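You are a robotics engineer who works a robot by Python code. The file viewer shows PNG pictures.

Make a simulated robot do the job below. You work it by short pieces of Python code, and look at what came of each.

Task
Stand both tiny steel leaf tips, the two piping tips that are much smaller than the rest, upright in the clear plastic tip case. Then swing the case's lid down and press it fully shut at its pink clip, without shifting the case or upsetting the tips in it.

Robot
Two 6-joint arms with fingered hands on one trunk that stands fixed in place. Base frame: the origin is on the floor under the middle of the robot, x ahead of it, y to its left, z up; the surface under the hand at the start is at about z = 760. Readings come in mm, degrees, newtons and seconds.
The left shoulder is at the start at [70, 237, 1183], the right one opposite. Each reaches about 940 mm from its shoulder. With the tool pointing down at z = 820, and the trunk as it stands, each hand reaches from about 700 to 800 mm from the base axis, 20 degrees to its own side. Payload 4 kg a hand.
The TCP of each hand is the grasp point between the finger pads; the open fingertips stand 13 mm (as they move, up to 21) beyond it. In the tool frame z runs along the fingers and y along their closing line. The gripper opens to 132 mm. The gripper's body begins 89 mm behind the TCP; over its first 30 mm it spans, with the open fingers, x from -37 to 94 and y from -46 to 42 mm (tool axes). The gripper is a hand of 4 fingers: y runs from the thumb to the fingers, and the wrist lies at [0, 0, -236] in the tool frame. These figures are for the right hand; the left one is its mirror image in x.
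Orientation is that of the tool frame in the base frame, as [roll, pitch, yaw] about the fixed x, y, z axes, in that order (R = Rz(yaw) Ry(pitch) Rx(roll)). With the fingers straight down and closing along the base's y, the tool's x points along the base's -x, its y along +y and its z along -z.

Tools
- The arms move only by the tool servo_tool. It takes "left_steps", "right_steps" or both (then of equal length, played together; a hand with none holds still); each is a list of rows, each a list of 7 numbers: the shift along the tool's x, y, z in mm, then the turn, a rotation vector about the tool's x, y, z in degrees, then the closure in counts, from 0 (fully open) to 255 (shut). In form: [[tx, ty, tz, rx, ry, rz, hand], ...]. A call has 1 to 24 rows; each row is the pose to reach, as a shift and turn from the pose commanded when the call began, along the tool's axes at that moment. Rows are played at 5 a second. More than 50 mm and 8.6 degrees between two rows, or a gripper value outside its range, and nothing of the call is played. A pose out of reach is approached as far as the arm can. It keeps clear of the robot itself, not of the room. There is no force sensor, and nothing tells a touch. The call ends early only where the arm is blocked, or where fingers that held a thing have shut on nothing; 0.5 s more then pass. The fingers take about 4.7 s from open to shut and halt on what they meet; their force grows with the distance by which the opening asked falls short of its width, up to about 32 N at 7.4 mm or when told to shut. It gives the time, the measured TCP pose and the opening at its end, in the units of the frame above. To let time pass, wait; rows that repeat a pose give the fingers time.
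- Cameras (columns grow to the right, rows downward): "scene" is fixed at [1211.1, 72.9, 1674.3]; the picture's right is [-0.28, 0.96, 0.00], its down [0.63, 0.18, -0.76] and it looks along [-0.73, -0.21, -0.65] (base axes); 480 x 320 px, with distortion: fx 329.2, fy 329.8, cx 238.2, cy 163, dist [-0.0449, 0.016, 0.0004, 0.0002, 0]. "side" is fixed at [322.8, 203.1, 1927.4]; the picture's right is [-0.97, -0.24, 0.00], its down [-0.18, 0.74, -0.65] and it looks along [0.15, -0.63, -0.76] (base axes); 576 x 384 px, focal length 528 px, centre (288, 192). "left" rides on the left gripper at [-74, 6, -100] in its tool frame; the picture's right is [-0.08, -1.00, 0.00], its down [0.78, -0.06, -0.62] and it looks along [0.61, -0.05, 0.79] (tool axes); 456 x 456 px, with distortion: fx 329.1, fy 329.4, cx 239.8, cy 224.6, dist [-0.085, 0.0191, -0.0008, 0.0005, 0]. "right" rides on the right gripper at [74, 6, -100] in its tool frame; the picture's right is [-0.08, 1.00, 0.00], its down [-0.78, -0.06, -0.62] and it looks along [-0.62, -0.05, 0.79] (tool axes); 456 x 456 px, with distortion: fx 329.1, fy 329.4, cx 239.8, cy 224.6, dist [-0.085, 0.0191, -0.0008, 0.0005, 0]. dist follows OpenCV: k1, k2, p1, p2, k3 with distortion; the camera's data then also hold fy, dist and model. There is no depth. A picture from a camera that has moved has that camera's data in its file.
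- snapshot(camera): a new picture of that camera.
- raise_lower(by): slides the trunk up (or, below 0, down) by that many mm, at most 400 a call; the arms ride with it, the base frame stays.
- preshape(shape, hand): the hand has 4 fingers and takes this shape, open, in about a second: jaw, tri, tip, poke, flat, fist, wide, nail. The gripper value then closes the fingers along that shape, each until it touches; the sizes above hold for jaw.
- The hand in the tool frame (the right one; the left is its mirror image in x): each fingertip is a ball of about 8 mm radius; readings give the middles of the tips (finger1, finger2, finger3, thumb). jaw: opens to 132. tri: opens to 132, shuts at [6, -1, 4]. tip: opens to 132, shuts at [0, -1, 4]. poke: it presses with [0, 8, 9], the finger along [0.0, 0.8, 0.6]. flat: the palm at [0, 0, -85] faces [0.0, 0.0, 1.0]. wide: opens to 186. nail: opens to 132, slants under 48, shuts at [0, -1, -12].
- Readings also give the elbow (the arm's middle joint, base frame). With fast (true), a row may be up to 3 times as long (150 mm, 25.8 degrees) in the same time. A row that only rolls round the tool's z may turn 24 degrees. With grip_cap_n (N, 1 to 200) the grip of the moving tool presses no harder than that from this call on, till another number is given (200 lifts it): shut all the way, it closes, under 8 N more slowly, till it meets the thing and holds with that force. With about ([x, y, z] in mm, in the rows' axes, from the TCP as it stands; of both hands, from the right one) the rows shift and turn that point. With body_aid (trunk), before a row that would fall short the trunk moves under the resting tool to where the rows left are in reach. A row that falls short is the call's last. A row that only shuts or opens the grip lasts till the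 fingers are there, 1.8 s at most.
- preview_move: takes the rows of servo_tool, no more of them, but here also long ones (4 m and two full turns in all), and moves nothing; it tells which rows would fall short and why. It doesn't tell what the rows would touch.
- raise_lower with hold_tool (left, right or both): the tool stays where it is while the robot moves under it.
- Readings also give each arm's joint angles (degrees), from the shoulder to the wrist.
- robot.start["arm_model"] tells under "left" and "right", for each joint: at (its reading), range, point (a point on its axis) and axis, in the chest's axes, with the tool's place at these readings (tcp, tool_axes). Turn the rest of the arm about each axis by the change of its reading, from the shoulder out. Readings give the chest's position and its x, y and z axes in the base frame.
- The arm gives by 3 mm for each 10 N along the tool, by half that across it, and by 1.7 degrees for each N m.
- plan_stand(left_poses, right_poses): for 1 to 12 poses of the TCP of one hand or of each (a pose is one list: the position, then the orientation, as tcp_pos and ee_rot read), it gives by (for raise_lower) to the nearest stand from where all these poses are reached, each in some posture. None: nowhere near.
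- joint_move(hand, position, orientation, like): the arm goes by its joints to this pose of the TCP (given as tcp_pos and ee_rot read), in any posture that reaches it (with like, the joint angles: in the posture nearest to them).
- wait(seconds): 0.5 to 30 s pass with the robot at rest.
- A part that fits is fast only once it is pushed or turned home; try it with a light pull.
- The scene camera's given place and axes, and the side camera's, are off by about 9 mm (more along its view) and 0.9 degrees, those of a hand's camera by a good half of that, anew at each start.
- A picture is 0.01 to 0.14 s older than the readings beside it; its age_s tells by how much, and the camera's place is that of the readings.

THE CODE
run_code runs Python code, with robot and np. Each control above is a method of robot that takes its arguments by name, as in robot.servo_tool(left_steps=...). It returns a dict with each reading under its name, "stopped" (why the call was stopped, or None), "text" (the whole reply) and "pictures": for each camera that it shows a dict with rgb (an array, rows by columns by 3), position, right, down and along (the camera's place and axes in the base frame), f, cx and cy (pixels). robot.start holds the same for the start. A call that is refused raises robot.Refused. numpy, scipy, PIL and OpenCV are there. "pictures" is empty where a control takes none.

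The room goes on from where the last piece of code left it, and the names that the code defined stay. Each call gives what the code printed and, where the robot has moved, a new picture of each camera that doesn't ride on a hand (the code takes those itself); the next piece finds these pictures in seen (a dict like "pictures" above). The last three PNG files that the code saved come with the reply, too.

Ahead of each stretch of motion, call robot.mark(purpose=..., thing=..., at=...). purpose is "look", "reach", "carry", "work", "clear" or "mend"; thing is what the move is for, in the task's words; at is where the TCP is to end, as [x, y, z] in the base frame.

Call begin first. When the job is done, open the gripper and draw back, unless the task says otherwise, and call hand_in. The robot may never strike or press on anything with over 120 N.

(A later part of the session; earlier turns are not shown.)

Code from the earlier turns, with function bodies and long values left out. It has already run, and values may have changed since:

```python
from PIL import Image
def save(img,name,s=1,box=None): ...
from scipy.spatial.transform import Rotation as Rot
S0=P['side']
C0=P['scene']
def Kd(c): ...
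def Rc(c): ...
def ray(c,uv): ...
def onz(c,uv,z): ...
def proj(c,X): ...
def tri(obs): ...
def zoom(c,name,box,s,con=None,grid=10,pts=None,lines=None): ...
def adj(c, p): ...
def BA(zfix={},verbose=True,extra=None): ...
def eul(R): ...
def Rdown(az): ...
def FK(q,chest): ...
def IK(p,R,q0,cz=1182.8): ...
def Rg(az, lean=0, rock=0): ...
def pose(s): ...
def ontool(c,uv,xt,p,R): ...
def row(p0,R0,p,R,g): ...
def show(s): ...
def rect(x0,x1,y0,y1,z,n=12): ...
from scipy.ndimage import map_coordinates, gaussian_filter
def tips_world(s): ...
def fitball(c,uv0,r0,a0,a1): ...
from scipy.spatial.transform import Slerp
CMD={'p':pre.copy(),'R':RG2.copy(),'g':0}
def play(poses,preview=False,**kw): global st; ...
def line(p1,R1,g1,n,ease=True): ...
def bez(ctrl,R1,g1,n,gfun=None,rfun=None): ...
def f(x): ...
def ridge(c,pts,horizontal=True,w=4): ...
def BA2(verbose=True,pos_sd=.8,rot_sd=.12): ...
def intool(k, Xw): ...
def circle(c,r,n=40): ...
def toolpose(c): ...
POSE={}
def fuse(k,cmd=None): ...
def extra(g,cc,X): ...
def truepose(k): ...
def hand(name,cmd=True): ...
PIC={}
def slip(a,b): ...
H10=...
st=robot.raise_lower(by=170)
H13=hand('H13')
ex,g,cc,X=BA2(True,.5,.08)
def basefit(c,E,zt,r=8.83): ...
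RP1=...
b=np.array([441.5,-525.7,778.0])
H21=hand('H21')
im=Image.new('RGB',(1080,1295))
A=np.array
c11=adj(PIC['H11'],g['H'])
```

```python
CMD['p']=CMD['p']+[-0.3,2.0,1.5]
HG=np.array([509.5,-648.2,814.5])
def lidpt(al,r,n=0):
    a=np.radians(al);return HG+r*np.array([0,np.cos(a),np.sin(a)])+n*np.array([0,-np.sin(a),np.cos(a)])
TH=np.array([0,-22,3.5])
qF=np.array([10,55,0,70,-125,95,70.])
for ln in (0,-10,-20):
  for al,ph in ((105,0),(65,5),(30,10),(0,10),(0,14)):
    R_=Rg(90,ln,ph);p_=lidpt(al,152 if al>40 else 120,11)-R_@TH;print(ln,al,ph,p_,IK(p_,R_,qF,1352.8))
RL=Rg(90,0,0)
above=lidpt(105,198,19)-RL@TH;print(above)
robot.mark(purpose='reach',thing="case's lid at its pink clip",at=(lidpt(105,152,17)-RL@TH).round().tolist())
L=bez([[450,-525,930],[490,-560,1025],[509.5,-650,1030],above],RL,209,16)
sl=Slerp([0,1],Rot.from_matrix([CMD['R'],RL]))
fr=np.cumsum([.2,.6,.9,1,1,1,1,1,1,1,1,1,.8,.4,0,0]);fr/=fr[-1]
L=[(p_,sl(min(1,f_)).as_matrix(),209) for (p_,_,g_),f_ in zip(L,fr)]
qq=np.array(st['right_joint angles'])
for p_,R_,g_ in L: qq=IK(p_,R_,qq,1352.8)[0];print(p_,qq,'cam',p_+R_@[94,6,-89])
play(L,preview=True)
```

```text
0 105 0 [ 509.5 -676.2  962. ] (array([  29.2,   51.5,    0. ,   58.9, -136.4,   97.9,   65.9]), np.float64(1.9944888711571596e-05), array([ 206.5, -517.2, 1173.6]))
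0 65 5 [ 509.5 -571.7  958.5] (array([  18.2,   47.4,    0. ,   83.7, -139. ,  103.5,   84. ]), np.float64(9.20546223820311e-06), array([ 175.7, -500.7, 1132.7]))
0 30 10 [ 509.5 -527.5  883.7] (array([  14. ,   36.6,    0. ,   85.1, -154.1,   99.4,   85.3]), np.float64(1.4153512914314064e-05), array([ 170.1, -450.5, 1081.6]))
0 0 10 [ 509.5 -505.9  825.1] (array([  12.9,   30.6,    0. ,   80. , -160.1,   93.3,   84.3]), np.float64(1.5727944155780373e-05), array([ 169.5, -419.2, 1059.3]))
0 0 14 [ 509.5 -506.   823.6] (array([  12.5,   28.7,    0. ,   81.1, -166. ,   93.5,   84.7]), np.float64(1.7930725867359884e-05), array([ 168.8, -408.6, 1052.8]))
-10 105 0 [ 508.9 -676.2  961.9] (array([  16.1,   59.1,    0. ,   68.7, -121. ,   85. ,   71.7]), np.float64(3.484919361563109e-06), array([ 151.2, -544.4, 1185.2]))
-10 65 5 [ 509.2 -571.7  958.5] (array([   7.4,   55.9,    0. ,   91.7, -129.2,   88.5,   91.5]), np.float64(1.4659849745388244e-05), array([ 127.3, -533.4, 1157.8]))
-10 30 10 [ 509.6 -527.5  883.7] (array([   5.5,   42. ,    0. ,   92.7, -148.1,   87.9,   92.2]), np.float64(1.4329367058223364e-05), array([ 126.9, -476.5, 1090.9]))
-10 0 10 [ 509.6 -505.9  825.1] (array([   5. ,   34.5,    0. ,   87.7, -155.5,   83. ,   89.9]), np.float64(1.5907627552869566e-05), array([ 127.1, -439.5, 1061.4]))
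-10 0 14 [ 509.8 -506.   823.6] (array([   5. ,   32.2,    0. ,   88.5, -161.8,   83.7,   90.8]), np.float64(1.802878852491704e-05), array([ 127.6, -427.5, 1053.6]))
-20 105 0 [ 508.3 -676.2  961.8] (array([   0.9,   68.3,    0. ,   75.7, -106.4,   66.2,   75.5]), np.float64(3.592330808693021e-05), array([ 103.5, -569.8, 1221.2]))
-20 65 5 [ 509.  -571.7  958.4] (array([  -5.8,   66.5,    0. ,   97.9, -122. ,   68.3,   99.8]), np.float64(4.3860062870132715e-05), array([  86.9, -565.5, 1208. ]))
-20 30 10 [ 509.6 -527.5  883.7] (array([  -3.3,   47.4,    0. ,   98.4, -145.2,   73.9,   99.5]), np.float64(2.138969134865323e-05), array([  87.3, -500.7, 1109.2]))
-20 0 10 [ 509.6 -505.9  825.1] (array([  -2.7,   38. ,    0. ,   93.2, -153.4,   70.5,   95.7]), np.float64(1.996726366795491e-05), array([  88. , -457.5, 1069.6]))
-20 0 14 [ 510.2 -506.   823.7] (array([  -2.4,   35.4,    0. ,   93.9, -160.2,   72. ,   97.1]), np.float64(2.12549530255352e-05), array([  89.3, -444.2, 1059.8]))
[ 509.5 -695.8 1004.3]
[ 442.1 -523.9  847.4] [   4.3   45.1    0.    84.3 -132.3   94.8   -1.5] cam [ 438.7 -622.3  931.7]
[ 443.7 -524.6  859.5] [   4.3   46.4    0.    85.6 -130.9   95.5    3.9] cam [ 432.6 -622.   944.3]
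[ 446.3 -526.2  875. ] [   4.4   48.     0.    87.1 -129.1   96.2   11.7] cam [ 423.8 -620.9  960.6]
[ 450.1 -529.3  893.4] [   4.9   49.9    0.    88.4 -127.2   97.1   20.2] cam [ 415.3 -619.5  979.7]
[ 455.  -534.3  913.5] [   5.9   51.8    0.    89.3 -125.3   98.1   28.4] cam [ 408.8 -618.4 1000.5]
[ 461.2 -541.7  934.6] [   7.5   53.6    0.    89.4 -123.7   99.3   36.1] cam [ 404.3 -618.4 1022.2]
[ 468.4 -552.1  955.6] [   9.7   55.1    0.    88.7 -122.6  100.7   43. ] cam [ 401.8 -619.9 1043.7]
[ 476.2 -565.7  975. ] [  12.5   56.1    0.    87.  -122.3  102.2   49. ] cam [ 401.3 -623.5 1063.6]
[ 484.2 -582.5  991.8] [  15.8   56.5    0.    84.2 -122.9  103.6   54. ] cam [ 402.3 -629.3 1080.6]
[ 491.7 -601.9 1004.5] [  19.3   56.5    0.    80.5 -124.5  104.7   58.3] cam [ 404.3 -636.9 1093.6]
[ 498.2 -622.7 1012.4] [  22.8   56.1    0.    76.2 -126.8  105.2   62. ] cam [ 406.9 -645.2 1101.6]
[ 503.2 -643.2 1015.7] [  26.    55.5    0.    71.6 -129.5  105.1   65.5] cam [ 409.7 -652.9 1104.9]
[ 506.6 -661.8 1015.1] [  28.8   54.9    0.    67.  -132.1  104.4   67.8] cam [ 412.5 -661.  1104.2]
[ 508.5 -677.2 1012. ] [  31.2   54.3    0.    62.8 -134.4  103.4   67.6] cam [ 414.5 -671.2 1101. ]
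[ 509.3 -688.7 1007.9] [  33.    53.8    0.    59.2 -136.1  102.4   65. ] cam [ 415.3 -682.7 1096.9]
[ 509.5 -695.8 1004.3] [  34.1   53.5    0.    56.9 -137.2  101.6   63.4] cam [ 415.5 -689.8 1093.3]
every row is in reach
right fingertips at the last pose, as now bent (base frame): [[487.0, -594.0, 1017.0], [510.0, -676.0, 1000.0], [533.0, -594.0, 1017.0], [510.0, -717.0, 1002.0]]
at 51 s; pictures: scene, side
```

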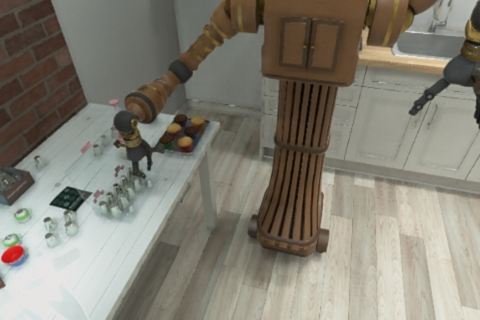

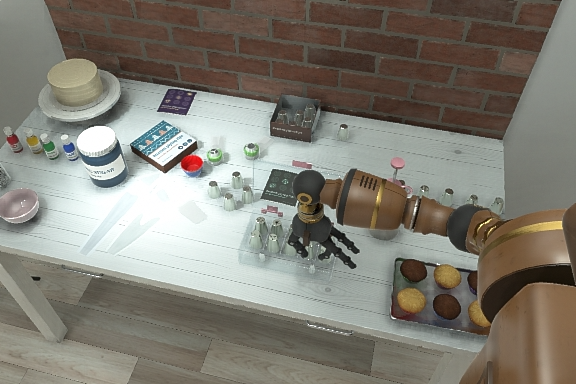

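```python
LN=-6
RL=Rg(90,LN,0)
above=lidpt(105,198,19)-RL@TH
L=bez([[450,-525,930],[490,-560,1025],[509.5,-650,1030],above],RL,209,16)
sl=Slerp([0,1],Rot.from_matrix([CMD['R'],RL]))
L=[(p_,sl(min(1,f_)).as_matrix(),209) for (p_,_,g_),f_ in zip(L,fr)]
L=L[:-1]+[(lidpt(105,r_,n_)-RL@TH,RL,209) for r_,n_ in ((195,18.5),(185,19.5),(174,19),(164,18.5),(156,18),(152,18))]
play(L)
H22=hand('H22')
def lidlines(c,al): return [proj(c,[lidpt(al,r_)+[x_,0,0] for r_,x_ in ((156,-25),(171.3,-25),(171.3,25),(156,25),(156,-25))])]
zoom(H22,'a.png',(0,0,456,456),2.3,grid=20,lines=lidlines(H22,105))
```

```text
clock: 55.6
right_tcp_pos: [509.2, -685.1, 960.1]
right_ee_rot: [-180.0, 5.9, -179.9]
right_grip_width: 24.6
right_shape: tip
right_fingertips: [[23.1, 101.7, -11.8], [-0.3, 20.8, 5.3], [-22.8, 102.2, -12.3], [-1.0, -20.7, 2.9]]
right_joint angles: [22.7, 55.7, 0.0, 63.1, -127.7, 90.7, 68.0]
right_elbow: [177.8, -533.8, 1178.5]
right joints allow a turn about the tool's z of: [100.0, -240.0]
trunk travel left (down, up): [-835.0, 105.0]
chest position: [0.7, -0.2, 1352.9]
chest axes: [[1.0, -0.0001, -0.0003], [0.0001, 1.0, 0.0001], [0.0003, -0.0001, 1.0]] | stopped: None
err [ 0.1 -2.2 -0. ] [-0.   0.1  0.1]
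at 56 s; pictures: scene, side, a.png
```

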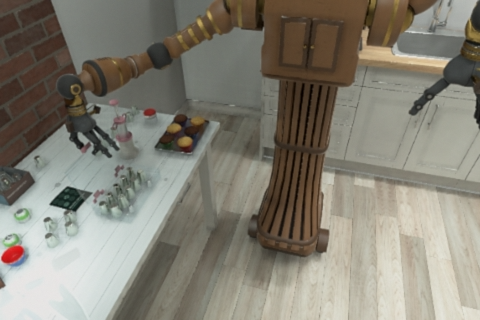

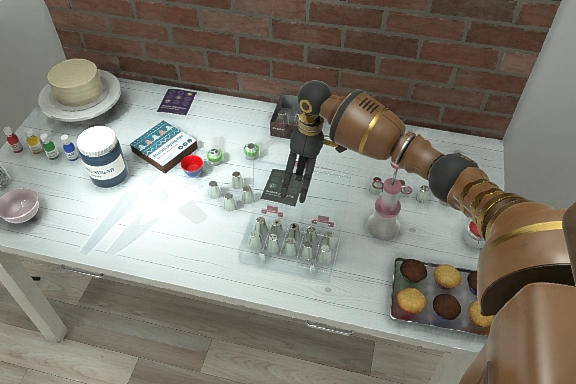

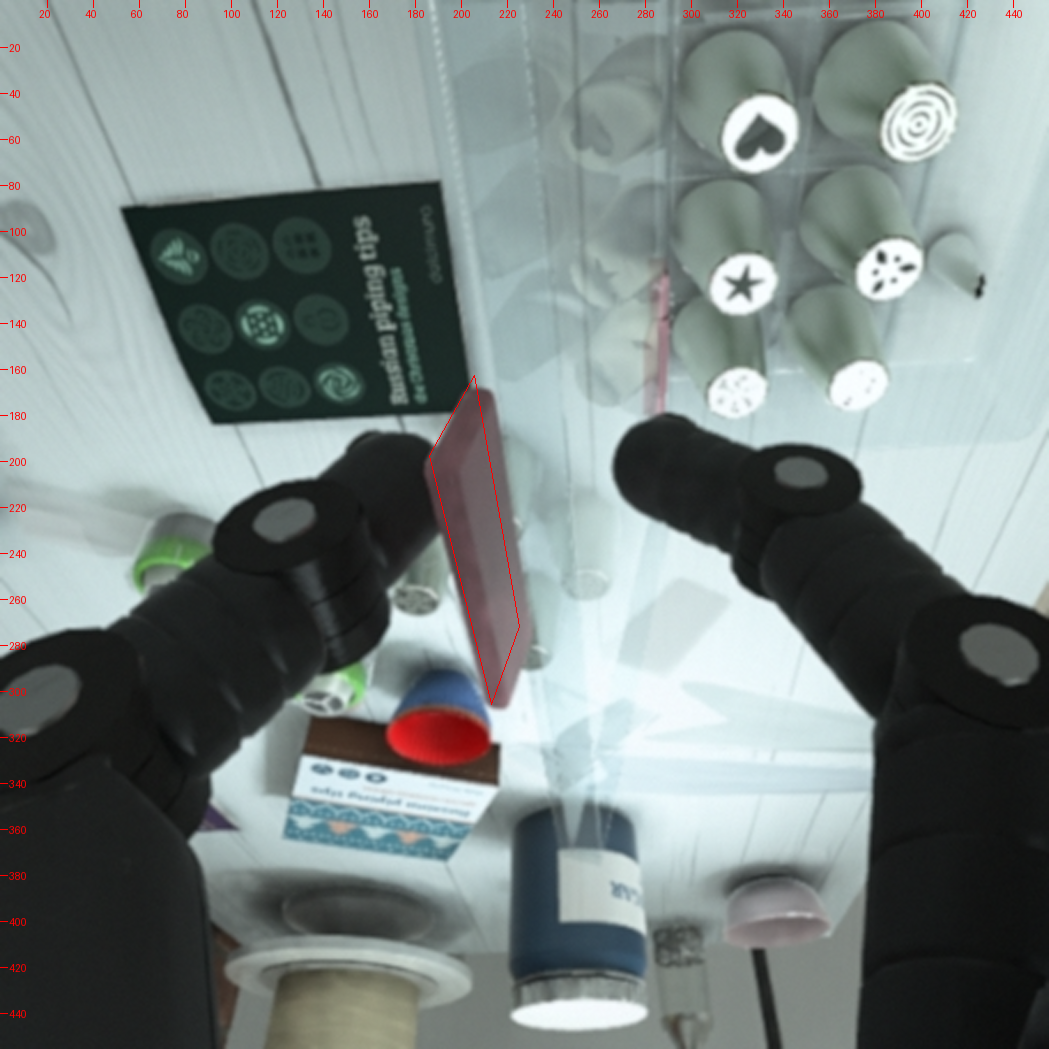

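```python
n=12;L=[]
for i in range(1,n+1):
    t=i/n;s=t*t*(3-2*t)*.6+.4*t
    al=107.7+(68-107.7)*s;R_=Rg(90,LN,6*s);L.append((lidpt(al,152-5*s,10.5)-R_@TH+[0,1,0],R_,209))
robot.mark(purpose='work',thing="case's lid",at=[510,-480,826])
play(L,preview=True);play(L)
H23=hand('H23')
zoom(H23,'a.png',(0,0,456,456),2.3,grid=20,lines=lidlines(H23,68),pts=proj(H23,[X[k] for k in ('F3','F4','F5','B3','B4','B5')]))
```

```text
every row is in reach
right fingertips at the last pose, as now bent (base frame): [[486.0, -477.0, 955.0], [510.0, -561.0, 949.0], [532.0, -477.0, 960.0], [509.0, -601.0, 956.0]]
clock: 58.4
right_tcp_pos: [509.5, -579.5, 955.6]
right_ee_rot: [-174.1, 6.2, 180.0]
right_grip_width: 24.9
right_shape: tip
right_fingertips: [[23.1, 101.7, -11.8], [-0.3, 20.8, 5.3], [-22.8, 102.2, -12.3], [0.0, -22.2, 3.6]]
right_joint angles: [12.0, 52.5, 0.0, 87.9, -133.6, 94.4, 87.8]
right_elbow: [145.9, -520.1, 1147.3]
right joints allow a turn about the tool's z of: [80.0, -260.0]
trunk travel left (down, up): [-835.0, 105.0]
chest position: [0.7, 0.0, 1352.9]
chest axes: [[1.0, -0.0001, -0.0003], [0.0001, 1.0, -0.0001], [0.0003, 0.0001, 1.0]] | stopped: None
err [ 0.1  0.1 -0.3] [ 0.1 -0.2  0. ]
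at 58 s; pictures: scene, side, a.png
```

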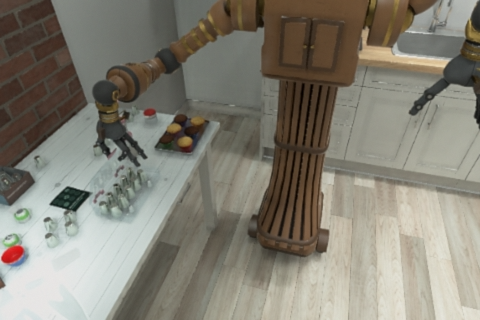

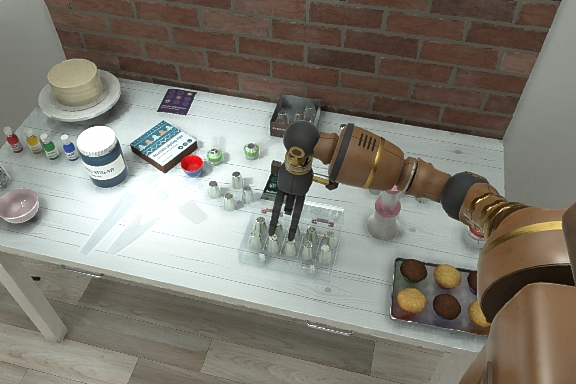

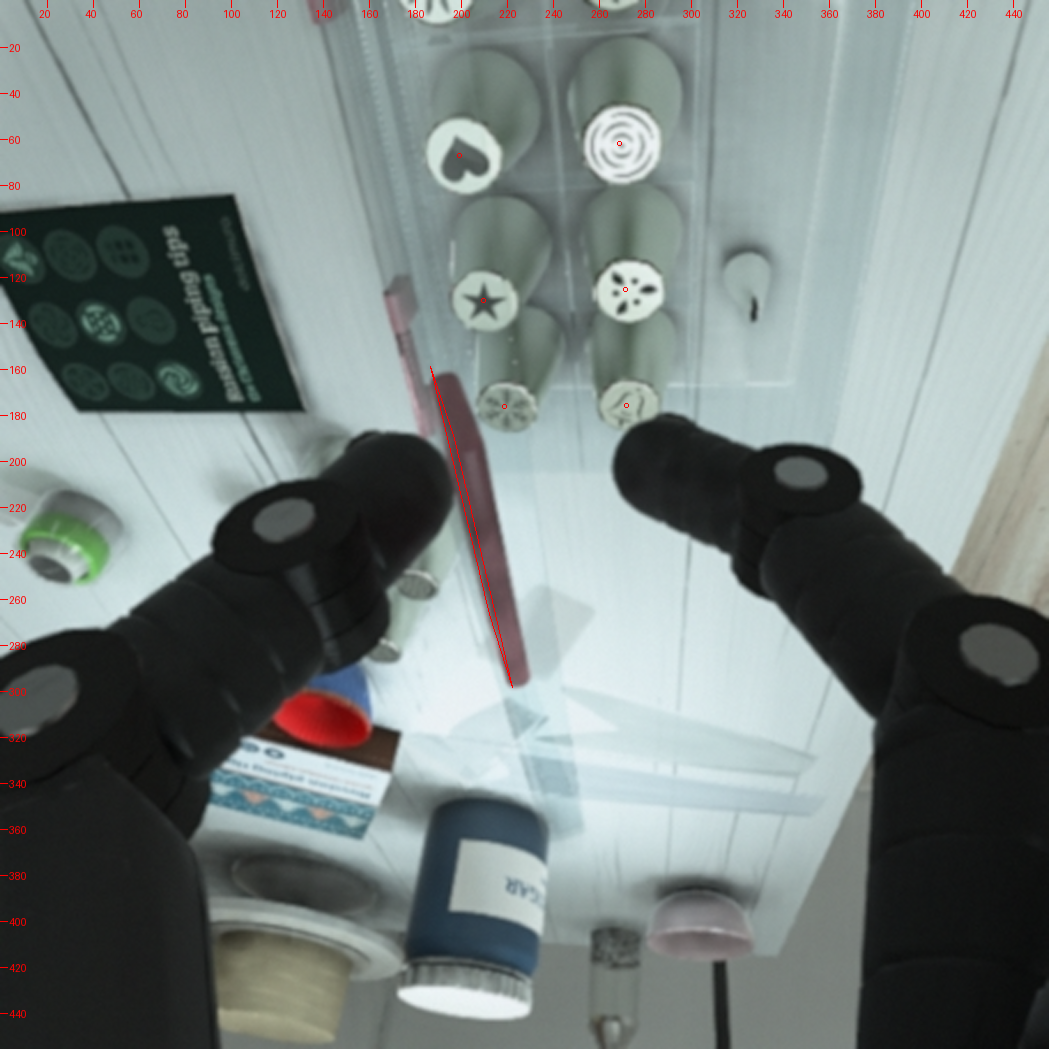

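```python
n=18;L=[]
for i in range(1,n+1):
    t=i/n;s=t*t*(3-2*t)*.7+.3*t
    al=68+(3.5-68)*s;R_=Rg(90,LN,6);r_=147+13.5*np.interp(s,[0,.3,1],[0,.1,1]);L.append((lidpt(al,r_,10.5)-R_@TH,R_,209))
play(L,preview=True);play(L)
H24=hand('H24')
zoom(H24,'a.png',(0,0,456,456),2.3,grid=20,lines=lidlines(H24,3.5),pts=proj(H24,[X[k] for k in ('F3','F4','F5','B3','B4','B5')]))
```

```text
every row is in reach
right fingertips at the last pose, as now bent (base frame): [[486.0, -364.0, 836.0], [510.0, -447.0, 830.0], [532.0, -364.0, 840.0], [509.0, -489.0, 836.0]]
clock: 62.2
right_tcp_pos: [509.3, -466.6, 837.0]
right_ee_rot: [-174.2, 6.1, -179.9]
right_grip_width: 24.9
right_shape: tip
right_fingertips: [[23.1, 101.7, -11.8], [-0.3, 20.8, 5.3], [-22.8, 102.2, -12.3], [0.0, -22.2, 3.6]]
right_joint angles: [7.7, 31.5, 0.0, 89.5, -154.3, 91.2, 89.6]
right_elbow: [142.8, -422.9, 1055.2]
right joints allow a turn about the tool's z of: [80.0, -260.0]
trunk travel left (down, up): [-835.0, 105.0]
chest position: [0.7, -0.1, 1352.9]
chest axes: [[1.0, -0.0001, -0.0003], [0.0001, 1.0, 0.0], [0.0003, 0.0, 1.0]] | stopped: None
err [-0.1 -0.2  1. ] [ 0.2 -0.1  0.1]
at 62 s; pictures: scene, side, a.png
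```

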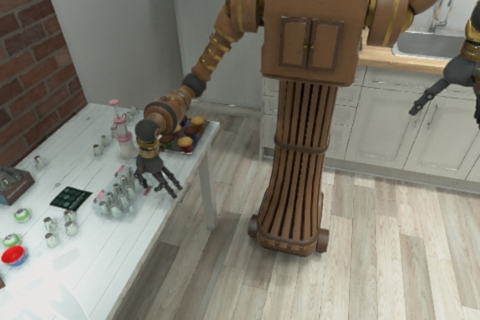

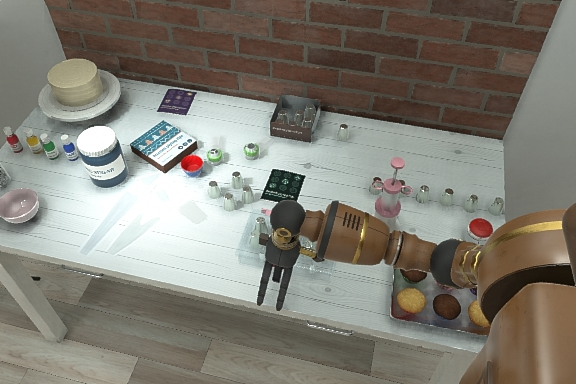

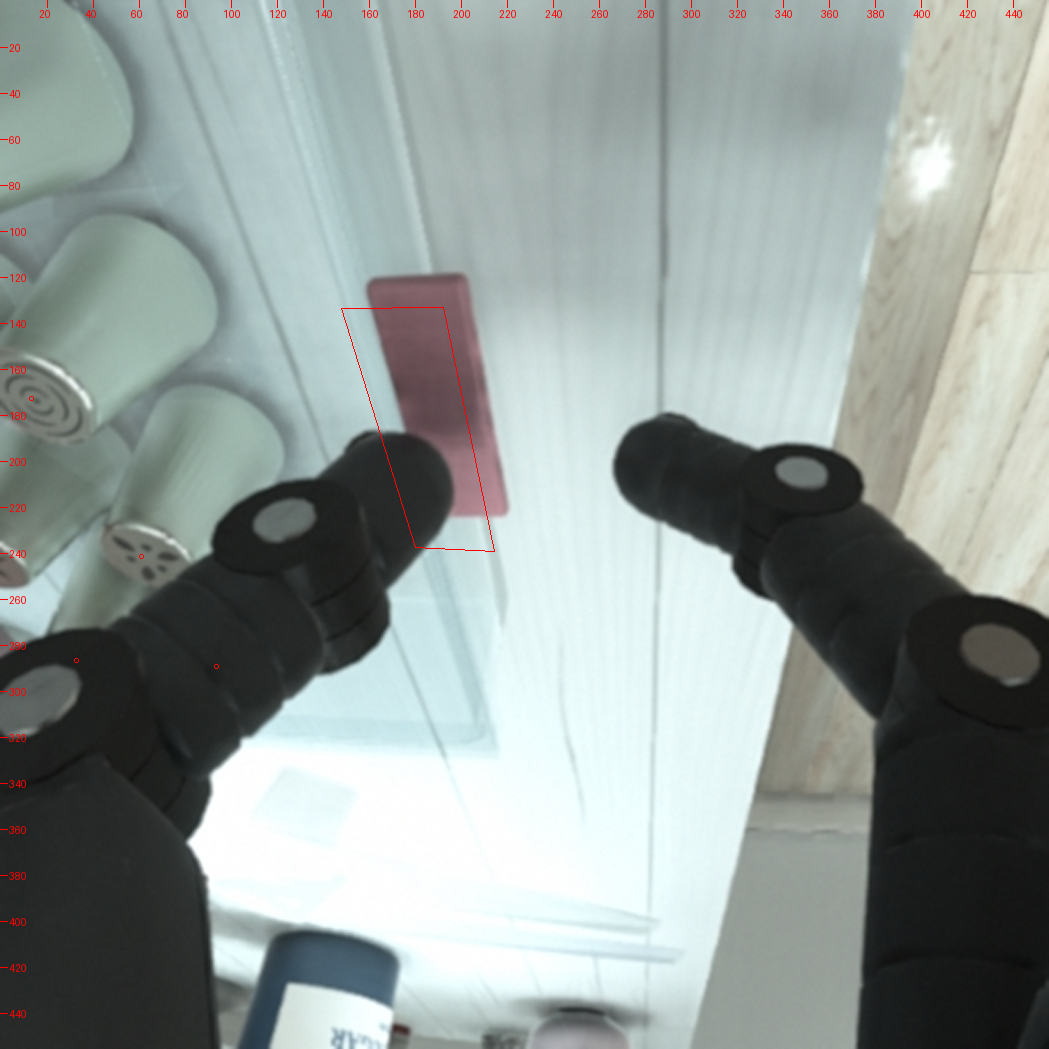

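```python
def onx(c,uv,x):
    o,v=ray(c,uv);return o+v*(x-o[0])/v[0]
print([onx(H24,uv,x) for uv,x in [((158.5,124),484.6),((201,122),484.6),((220,223),534.6),((180,118.7),484.6)]])
print('H22',[onx(H22,uv,x) for uv,x in [((204,168),484.6),((213,169),484.6),((183.5,201),484.6),((212,306),534.6),((220,306),534.6)]])
print('H23',[onx(H23,uv,x) for uv,x in [((186.5,162),484.6),((197.5,161.5),484.6),((209.5,189),484.6),((220,298),534.6),((229,296.5),534.6)]])
p,R=POSE['H24'];print('thumb',p+R@TH)
zoom(H24,'a.png',(110,60,260,345),4,con=(60,255))
C24=seen['scene'];zoom(C24,'b.png',(85,150,195,235),10,con=(60,235))
```

```text
[array([ 484.6, -490.8,  817.3]), array([ 484.6, -475.7,  817.4]), array([ 534.6, -476.2,  815.1]), array([ 484.6, -483.8,  814.3])]
H22 [array([ 484.6, -688.9,  967.5]), array([ 484.6, -686.4,  968.3]), array([ 484.6, -693.1,  981. ]), array([ 534.6, -693. ,  979.9]), array([ 534.6, -690.2,  980.1])]
H23 [array([ 484.6, -589.5,  960.5]), array([ 484.6, -586.3,  960.4]), array([ 484.6, -580.9,  972.9]), array([ 534.6, -584.9,  973.2]), array([ 534.6, -581.6,  972.4])]
thumb [ 509.4 -488.4  835.1]
at 62 s; pictures: a.png, b.png
```

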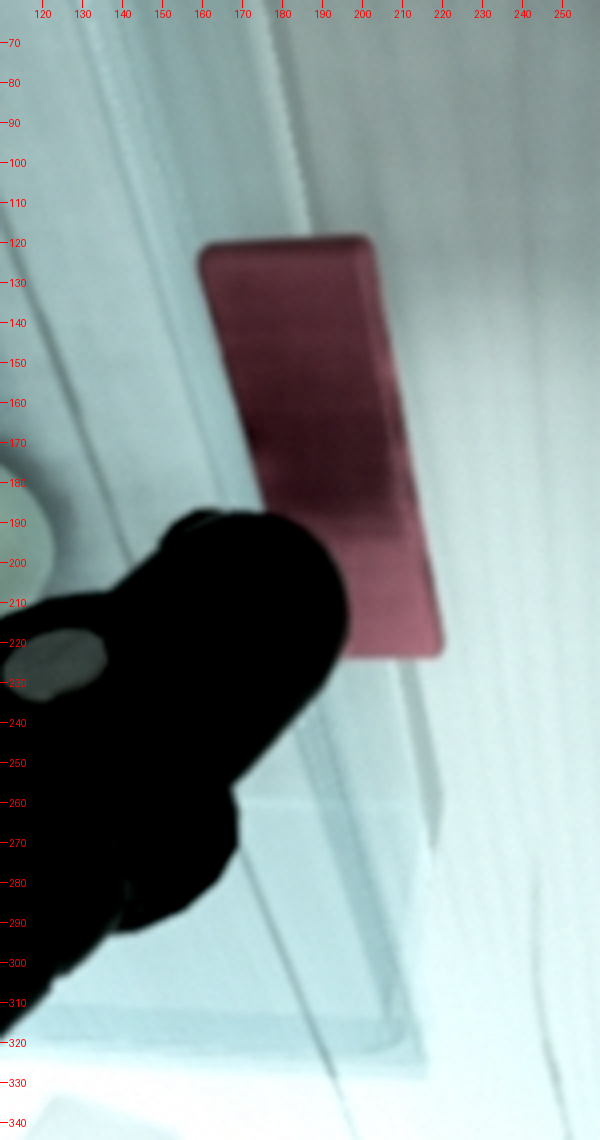

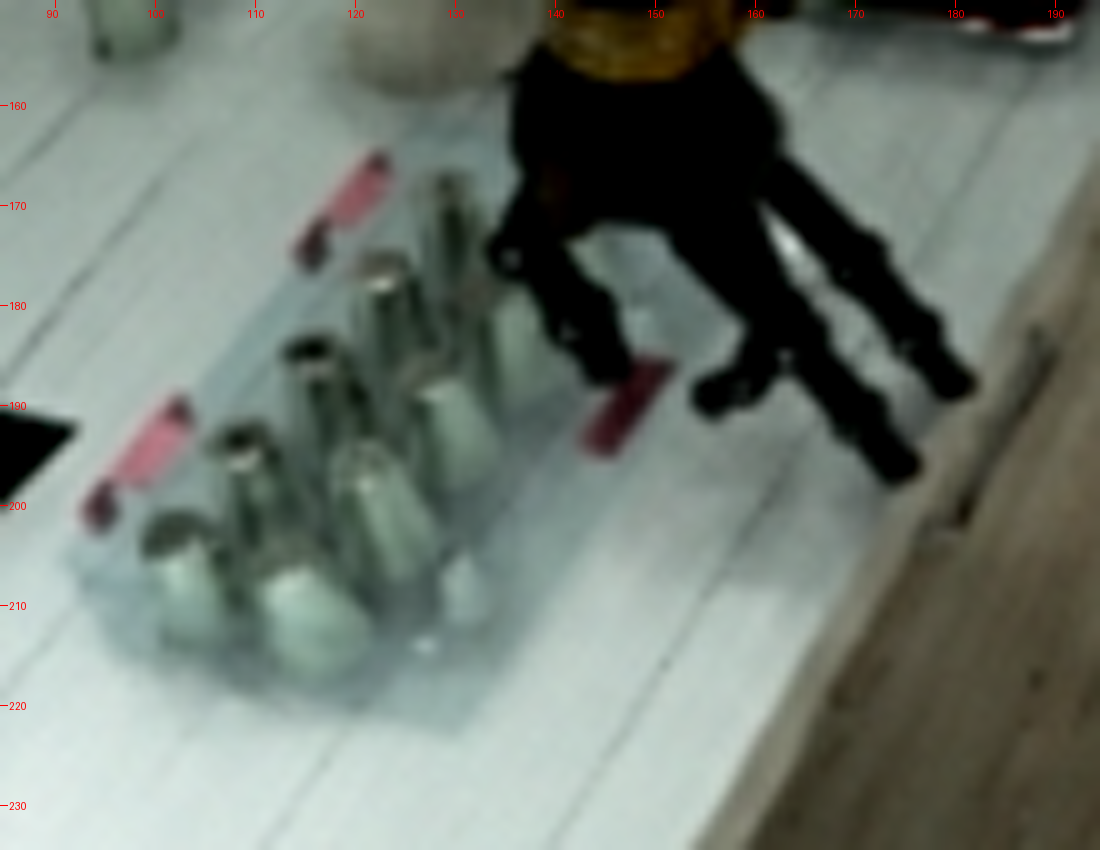

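```python
RPs=CMD['R'];p24=CMD['p'].copy()
robot.mark(purpose='work',thing='pink clip',at=(np.array([509.5,-487.8,821])-RPs@TH).round().tolist())
def thumb(z,y=-487.8): return (np.array([509.5,y,z])-RPs@TH,RPs,209)
play([thumb(z) for z in (831.5,828,825.5,824,822.7,821.6,821)])
H25=hand('H25',False);p,R=POSE['H25'];print('thumb',p+R@TH)
zoom(H25,'a.png',(0,0,456,456),2.3,grid=20,lines=lidlines(H25,0),pts=proj(H25,[X[k] for k in ('F3','F4','F5','B3','B4','B5')]))
zoom(H25,'b.png',(110,60,260,345),4,con=(60,255))
```

```text
clock: 63.9
right_tcp_pos: [509.7, -466.8, 830.2]
right_ee_rot: [-173.5, 6.4, 179.9]
right_grip_width: 24.7
right_shape: tip
right_fingertips: [[23.1, 101.7, -11.8], [-0.3, 20.8, 5.3], [-22.8, 102.2, -12.3], [-0.2, -21.5, 3.1]]
right_joint angles: [7.8, 30.6, 0.0, 88.3, -156.0, 90.1, 89.1]
right_elbow: [141.0, -420.9, 1051.1]
right joints allow a turn about the tool's z of: [80.0, -260.0]
trunk travel left (down, up): [-835.0, 105.0]
chest position: [-0.9, 1.8, 1352.1]
chest axes: [[1.0, -0.0001, 0.0011], [0.0001, 1.0, -0.0011], [-0.0011, 0.0011, 1.0]] | stopped: None
err [ 0.3 -1.2  8. ] [-0.5 -0.4 -0.2]
thumb [ 509.7 -489.   828.3]
at 64 s; pictures: scene, side, a.png, b.png
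```

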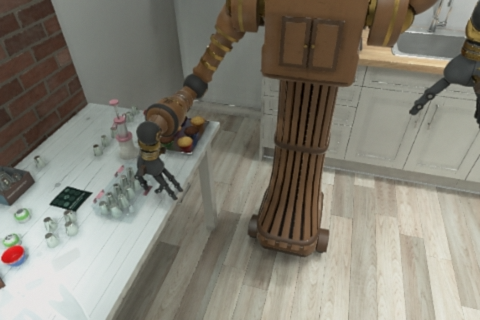

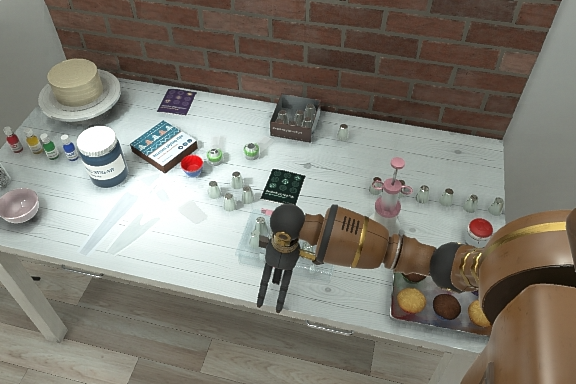

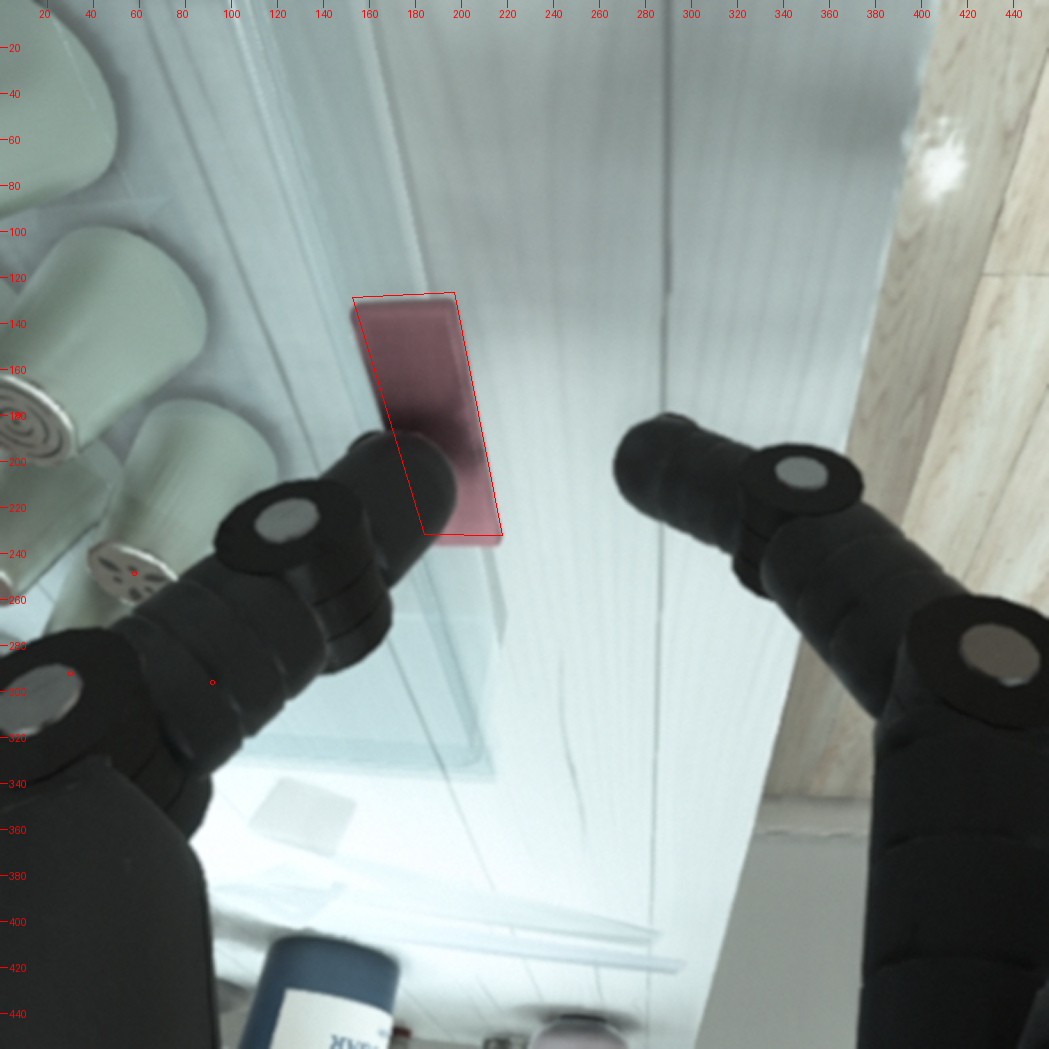

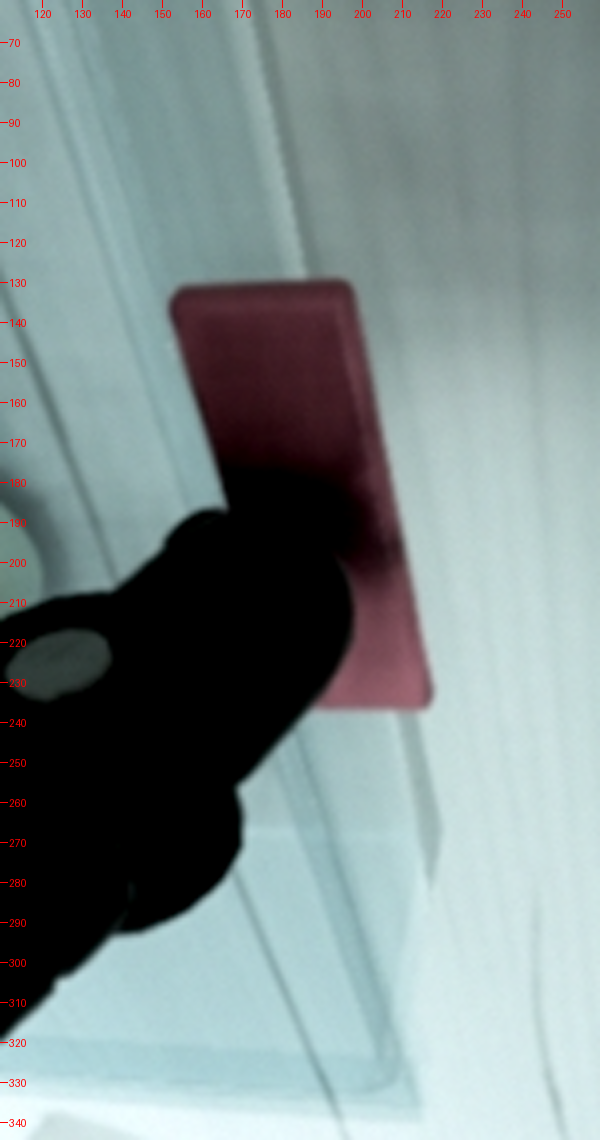

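```python
print([onx(H25,uv,x) for uv,x in [((151.5,135),484.6),((197,133),484.6),((217.5,236),534.6),((175,129.7),484.6)]])
def rimlines(c): return [proj(c,rect(387.5,631,-496.8,-646,812.3,30)),proj(c,rect(384.5,634,-492.4,-648,816.3,30))]
def pair(a,b,name,box,s,con,la=None,lb=None):
    zoom(a,'t1.png',box,s,con=con,lines=la);zoom(b,'t2.png',box,s,con=con,lines=lb)
    i1,i2=Image.open('t1.png'),Image.open('t2.png');im=Image.new('RGB',(i1.width*2,i1.height));im.paste(i1,(0,0));im.paste(i2,(i1.width,0))
    import os;os.remove('t1.png');os.remove('t2.png');im.save(name)
pair(H24,H25,'a.png',(150,250,235,345),7,(150,255))
pair(H24,H25,'b.png',(0,130,110,290),5,(60,255))
pair(C24,seen['scene'],'c.png',(85,155,165,230),7,(60,235))
```

```text
[array([ 484.6, -491.5,  818.5]), array([ 484.6, -476.2,  818.5]), array([ 534.6, -476.9,  816.6]), array([ 484.6, -484.2,  815.7])]
at 64 s; pictures: a.png, b.png, c.png
```

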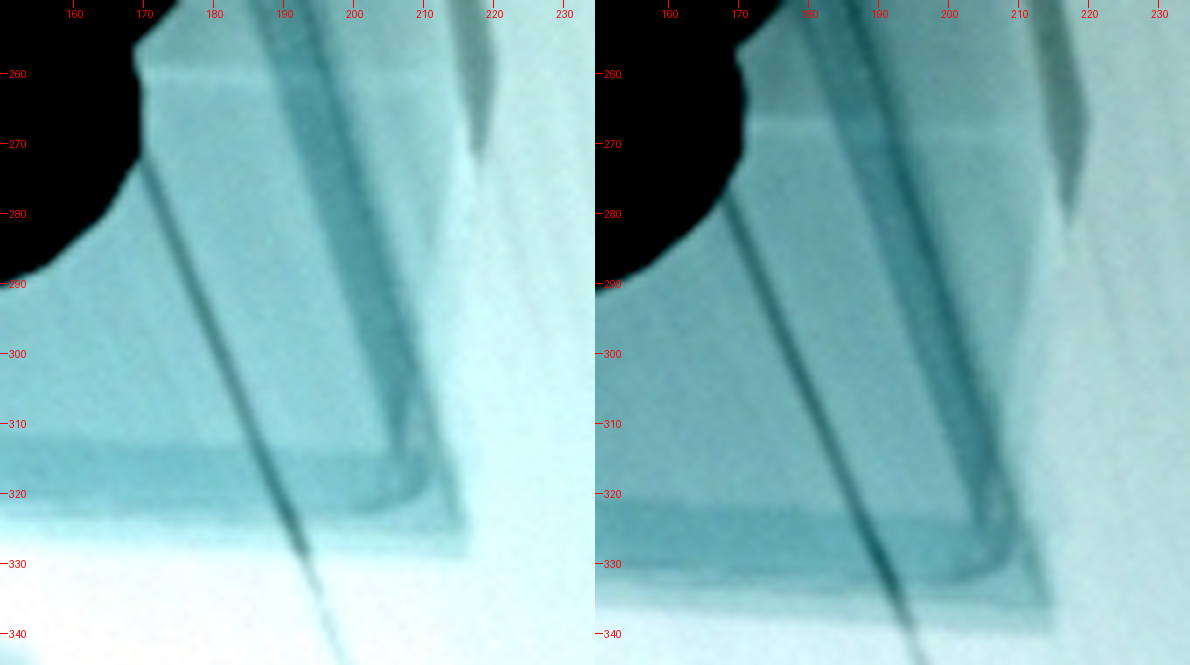

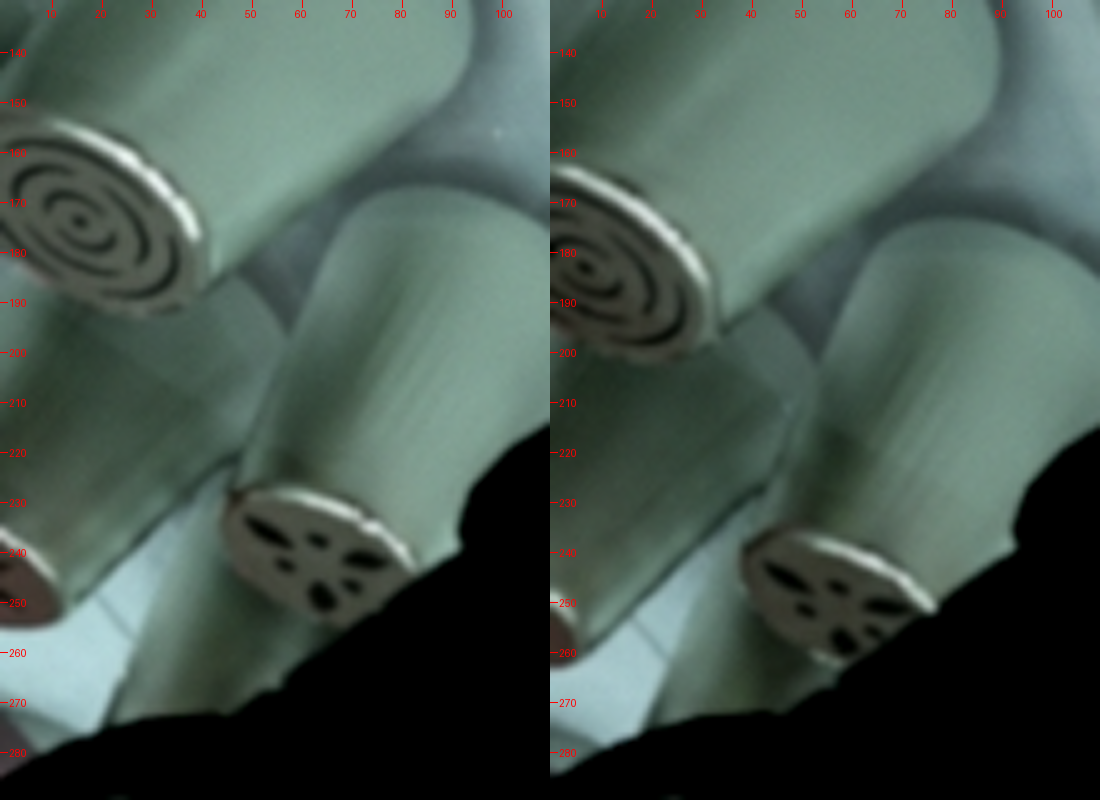

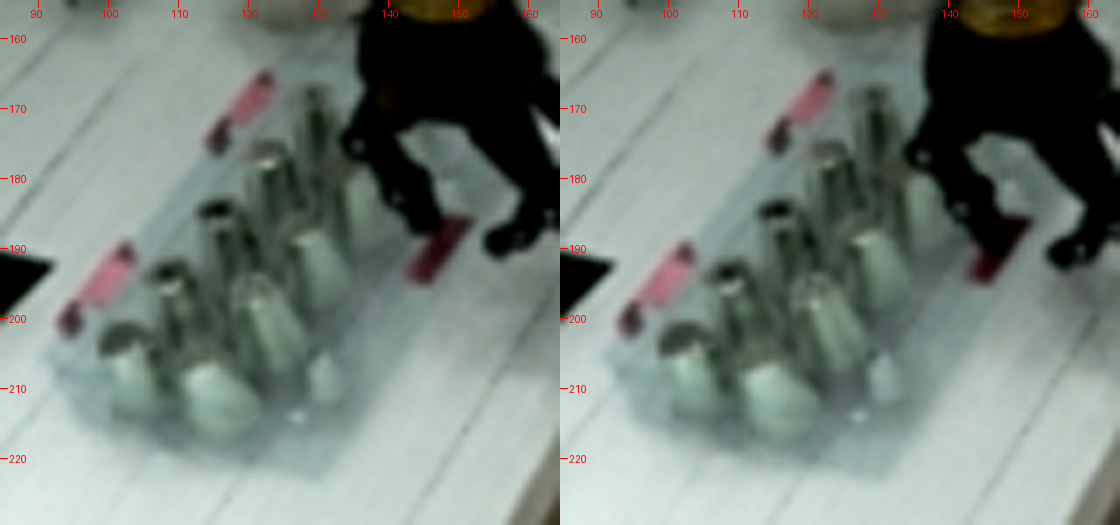

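```python
def avg(cam,n=6):
    return np.mean([robot.snapshot(camera=cam)['pictures'][cam]['rgb'].astype(np.float32) for _ in range(n)],0)
def rectify(c,img,x,ys,zs):
    Y,Z=np.meshgrid(ys,zs);uv=proj(c,np.c_[np.full(Y.size,x),Y.ravel(),Z.ravel()])
    return map_coordinates(img,[uv[:,1],uv[:,0]],order=3).reshape(Y.shape)
I25=avg('right')
ys=np.arange(-575,-485,.1);zs=np.arange(826,796,-.1)
out=[]
for c,I in ((H24,H24['rgb'].astype(float)),(H25,I25)):
    Rr=rectify(c,I[...,0],632,ys,zs);out.append(np.clip((Rr-150)/105,0,1)*255)
    from scipy.signal import find_peaks
    for y0 in (-560,-550,-540,-530,-520):
        pr=Rr[:,(ys>y0)&(ys<y0+9)].mean(1);d=np.abs(np.gradient(gaussian_filter(pr,2)));pk,_=find_peaks(d,height=d.max()*.2);print(y0,zs[pk])
Image.fromarray(np.vstack(out).astype(np.uint8)).save('a.png')
zoom(I25,'b.png',(60,0,230,190),6,con=(130,220))
```

```text
-560 [823.2 816.9 814.5 812.7 805.3 797.2]
-550 [824.2 816.9 814.4 812.5 805.5]
-540 [825.7 816.7 814.5 812.6 810.2 805.3]
-530 [816.6 814.1 810.4 805.7]
-520 [816.7 814.3 812.4 810.4 805.5]
-560 [820.9 818.2 815.6 814.2 806.9]
-550 [822.4 818.2 815.7 814.2 806.8]
-540 [825.1 818.2 815.8 814.1 811.9 806.7]
-530 [818.1 815.7 814.1 811.9 806.8]
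-520 [818.1 815.7 814.  811.5 806.9]
at 64 s; pictures: a.png, b.png
```

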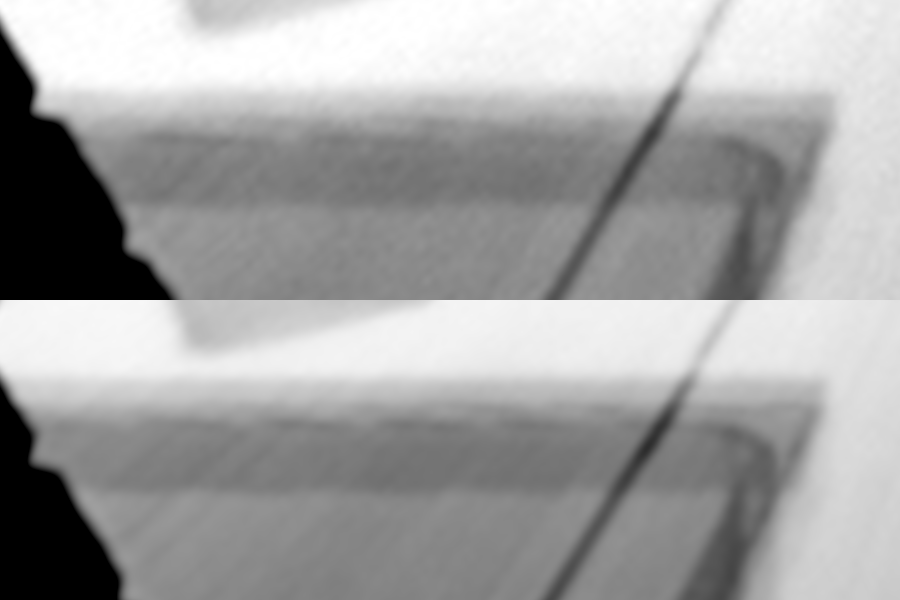

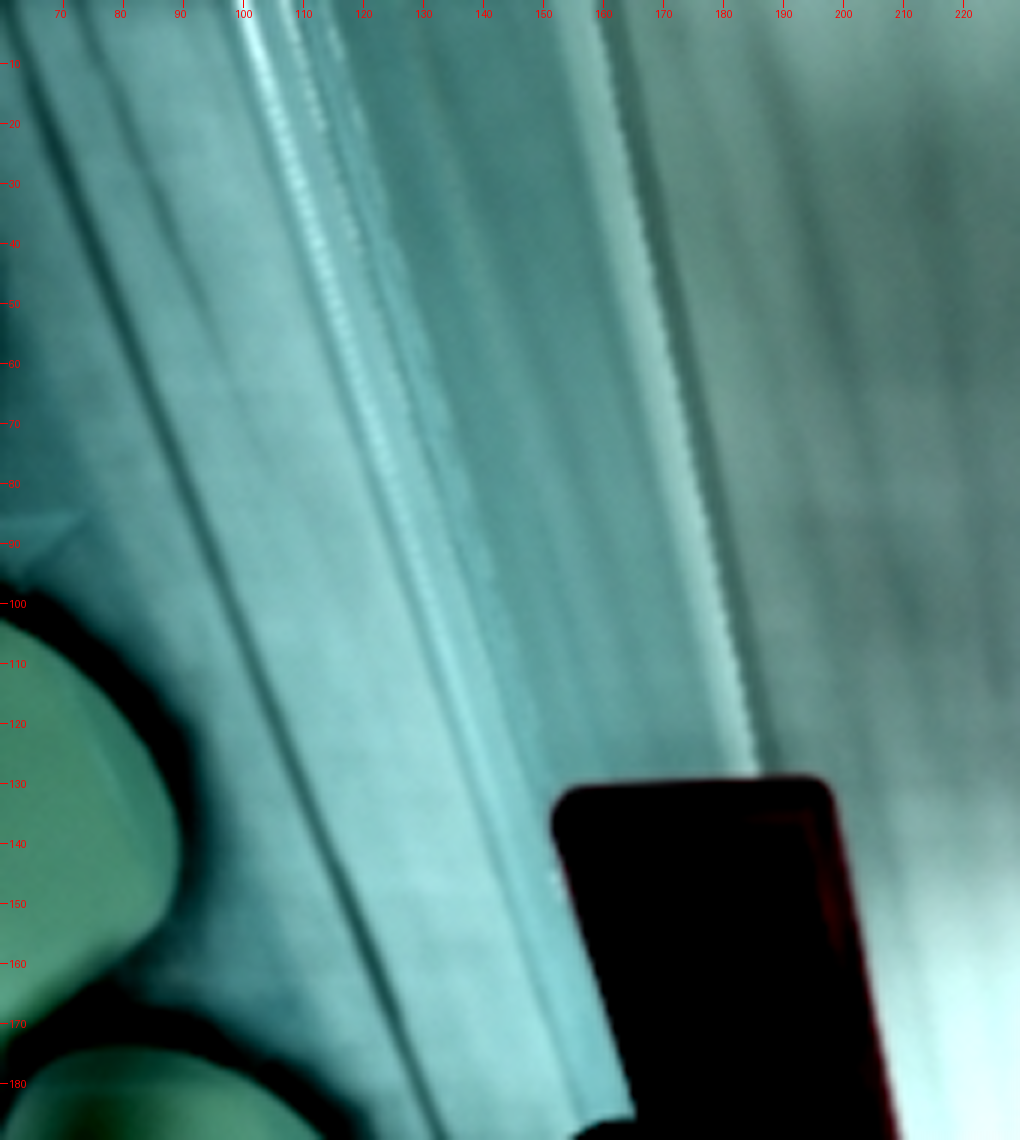

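```python
robot.mark(purpose='clear',thing="case's lid",at=[440,-455,975])
p0=CMD['p'].copy()
L=bez([p0+[0,0,60],p0+[-5,0,110],[440,-455,975]],Rg(90,-3,3),0,20,gfun=lambda t:209*(1-np.clip((t-.15)/.85,0,1)))
print([l[0].round(1).tolist() for l in L[:5]])
play(L,preview=True);play(L)
H26=hand('H26')
zoom(H26,'a.png',(0,0,456,456),2.3,grid=20,lines=lidlines(H26,0.5),pts=proj(H26,[X[k] for k in ('F1','F2','F3','F4','F5','B1','B2','B3','B4','B5')]))
Sf=avg('side',4);Cf=avg('scene',4)
pair(S0,Sf,'b.png',(195,150,350,305),4,(80,255));pair(C0,Cf,'c.png',(60,130,180,255),5,(60,235))
zoom(H26,'a.png',(0,0,300,300),3.6,grid=20,lines=lidlines(H26,0.5),pts=proj(H26,[X[k] for k in ('F1','F2','F3','F4','F5','B1','B2','B3','B4','B5')]))
for f_ in ('b.png','c.png'): Image.open(f_).copy().save(f_)
```

```text
[[509.4, -465.6, 825.7], [509.3, -465.6, 831.0], [509.2, -465.5, 837.7], [509.0, -465.5, 845.7], [508.5, -465.5, 854.9]]
every row is in reach
right fingertips at the last pose, as now bent (base frame): [[417.0, -353.0, 981.0], [441.0, -435.0, 970.0], [463.0, -353.0, 984.0], [440.0, -476.0, 974.0]]
clock: 68.3
right_tcp_pos: [440.0, -455.0, 976.9]
right_ee_rot: [-176.9, 2.8, 179.8]
right_grip_width: 132.1
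right_shape: tip
right_fingertips: [[23.1, 101.7, -11.8], [0.2, 73.8, 5.6], [-22.8, 102.2, -12.3], [-0.1, -75.6, 4.2]]
right_joint angles: [0.6, 54.9, 0.0, 113.4, -126.5, 102.1, 108.9]
right_elbow: [103.6, -529.9, 1148.0]
right joints allow a turn about the tool's z of: [60.0, -280.0]
trunk travel left (down, up): [-835.0, 105.0]
chest position: [-0.1, -0.3, 1351.7]
chest axes: [[1.0, -0.0001, -0.0002], [0.0001, 1.0, 0.0001], [0.0002, -0.0001, 1.0]] | stopped: None
err [0.  0.  1.9] [-0.1  0.2 -0.2]
at 68 s; pictures: scene, side, a.png, b.png, c.png
```

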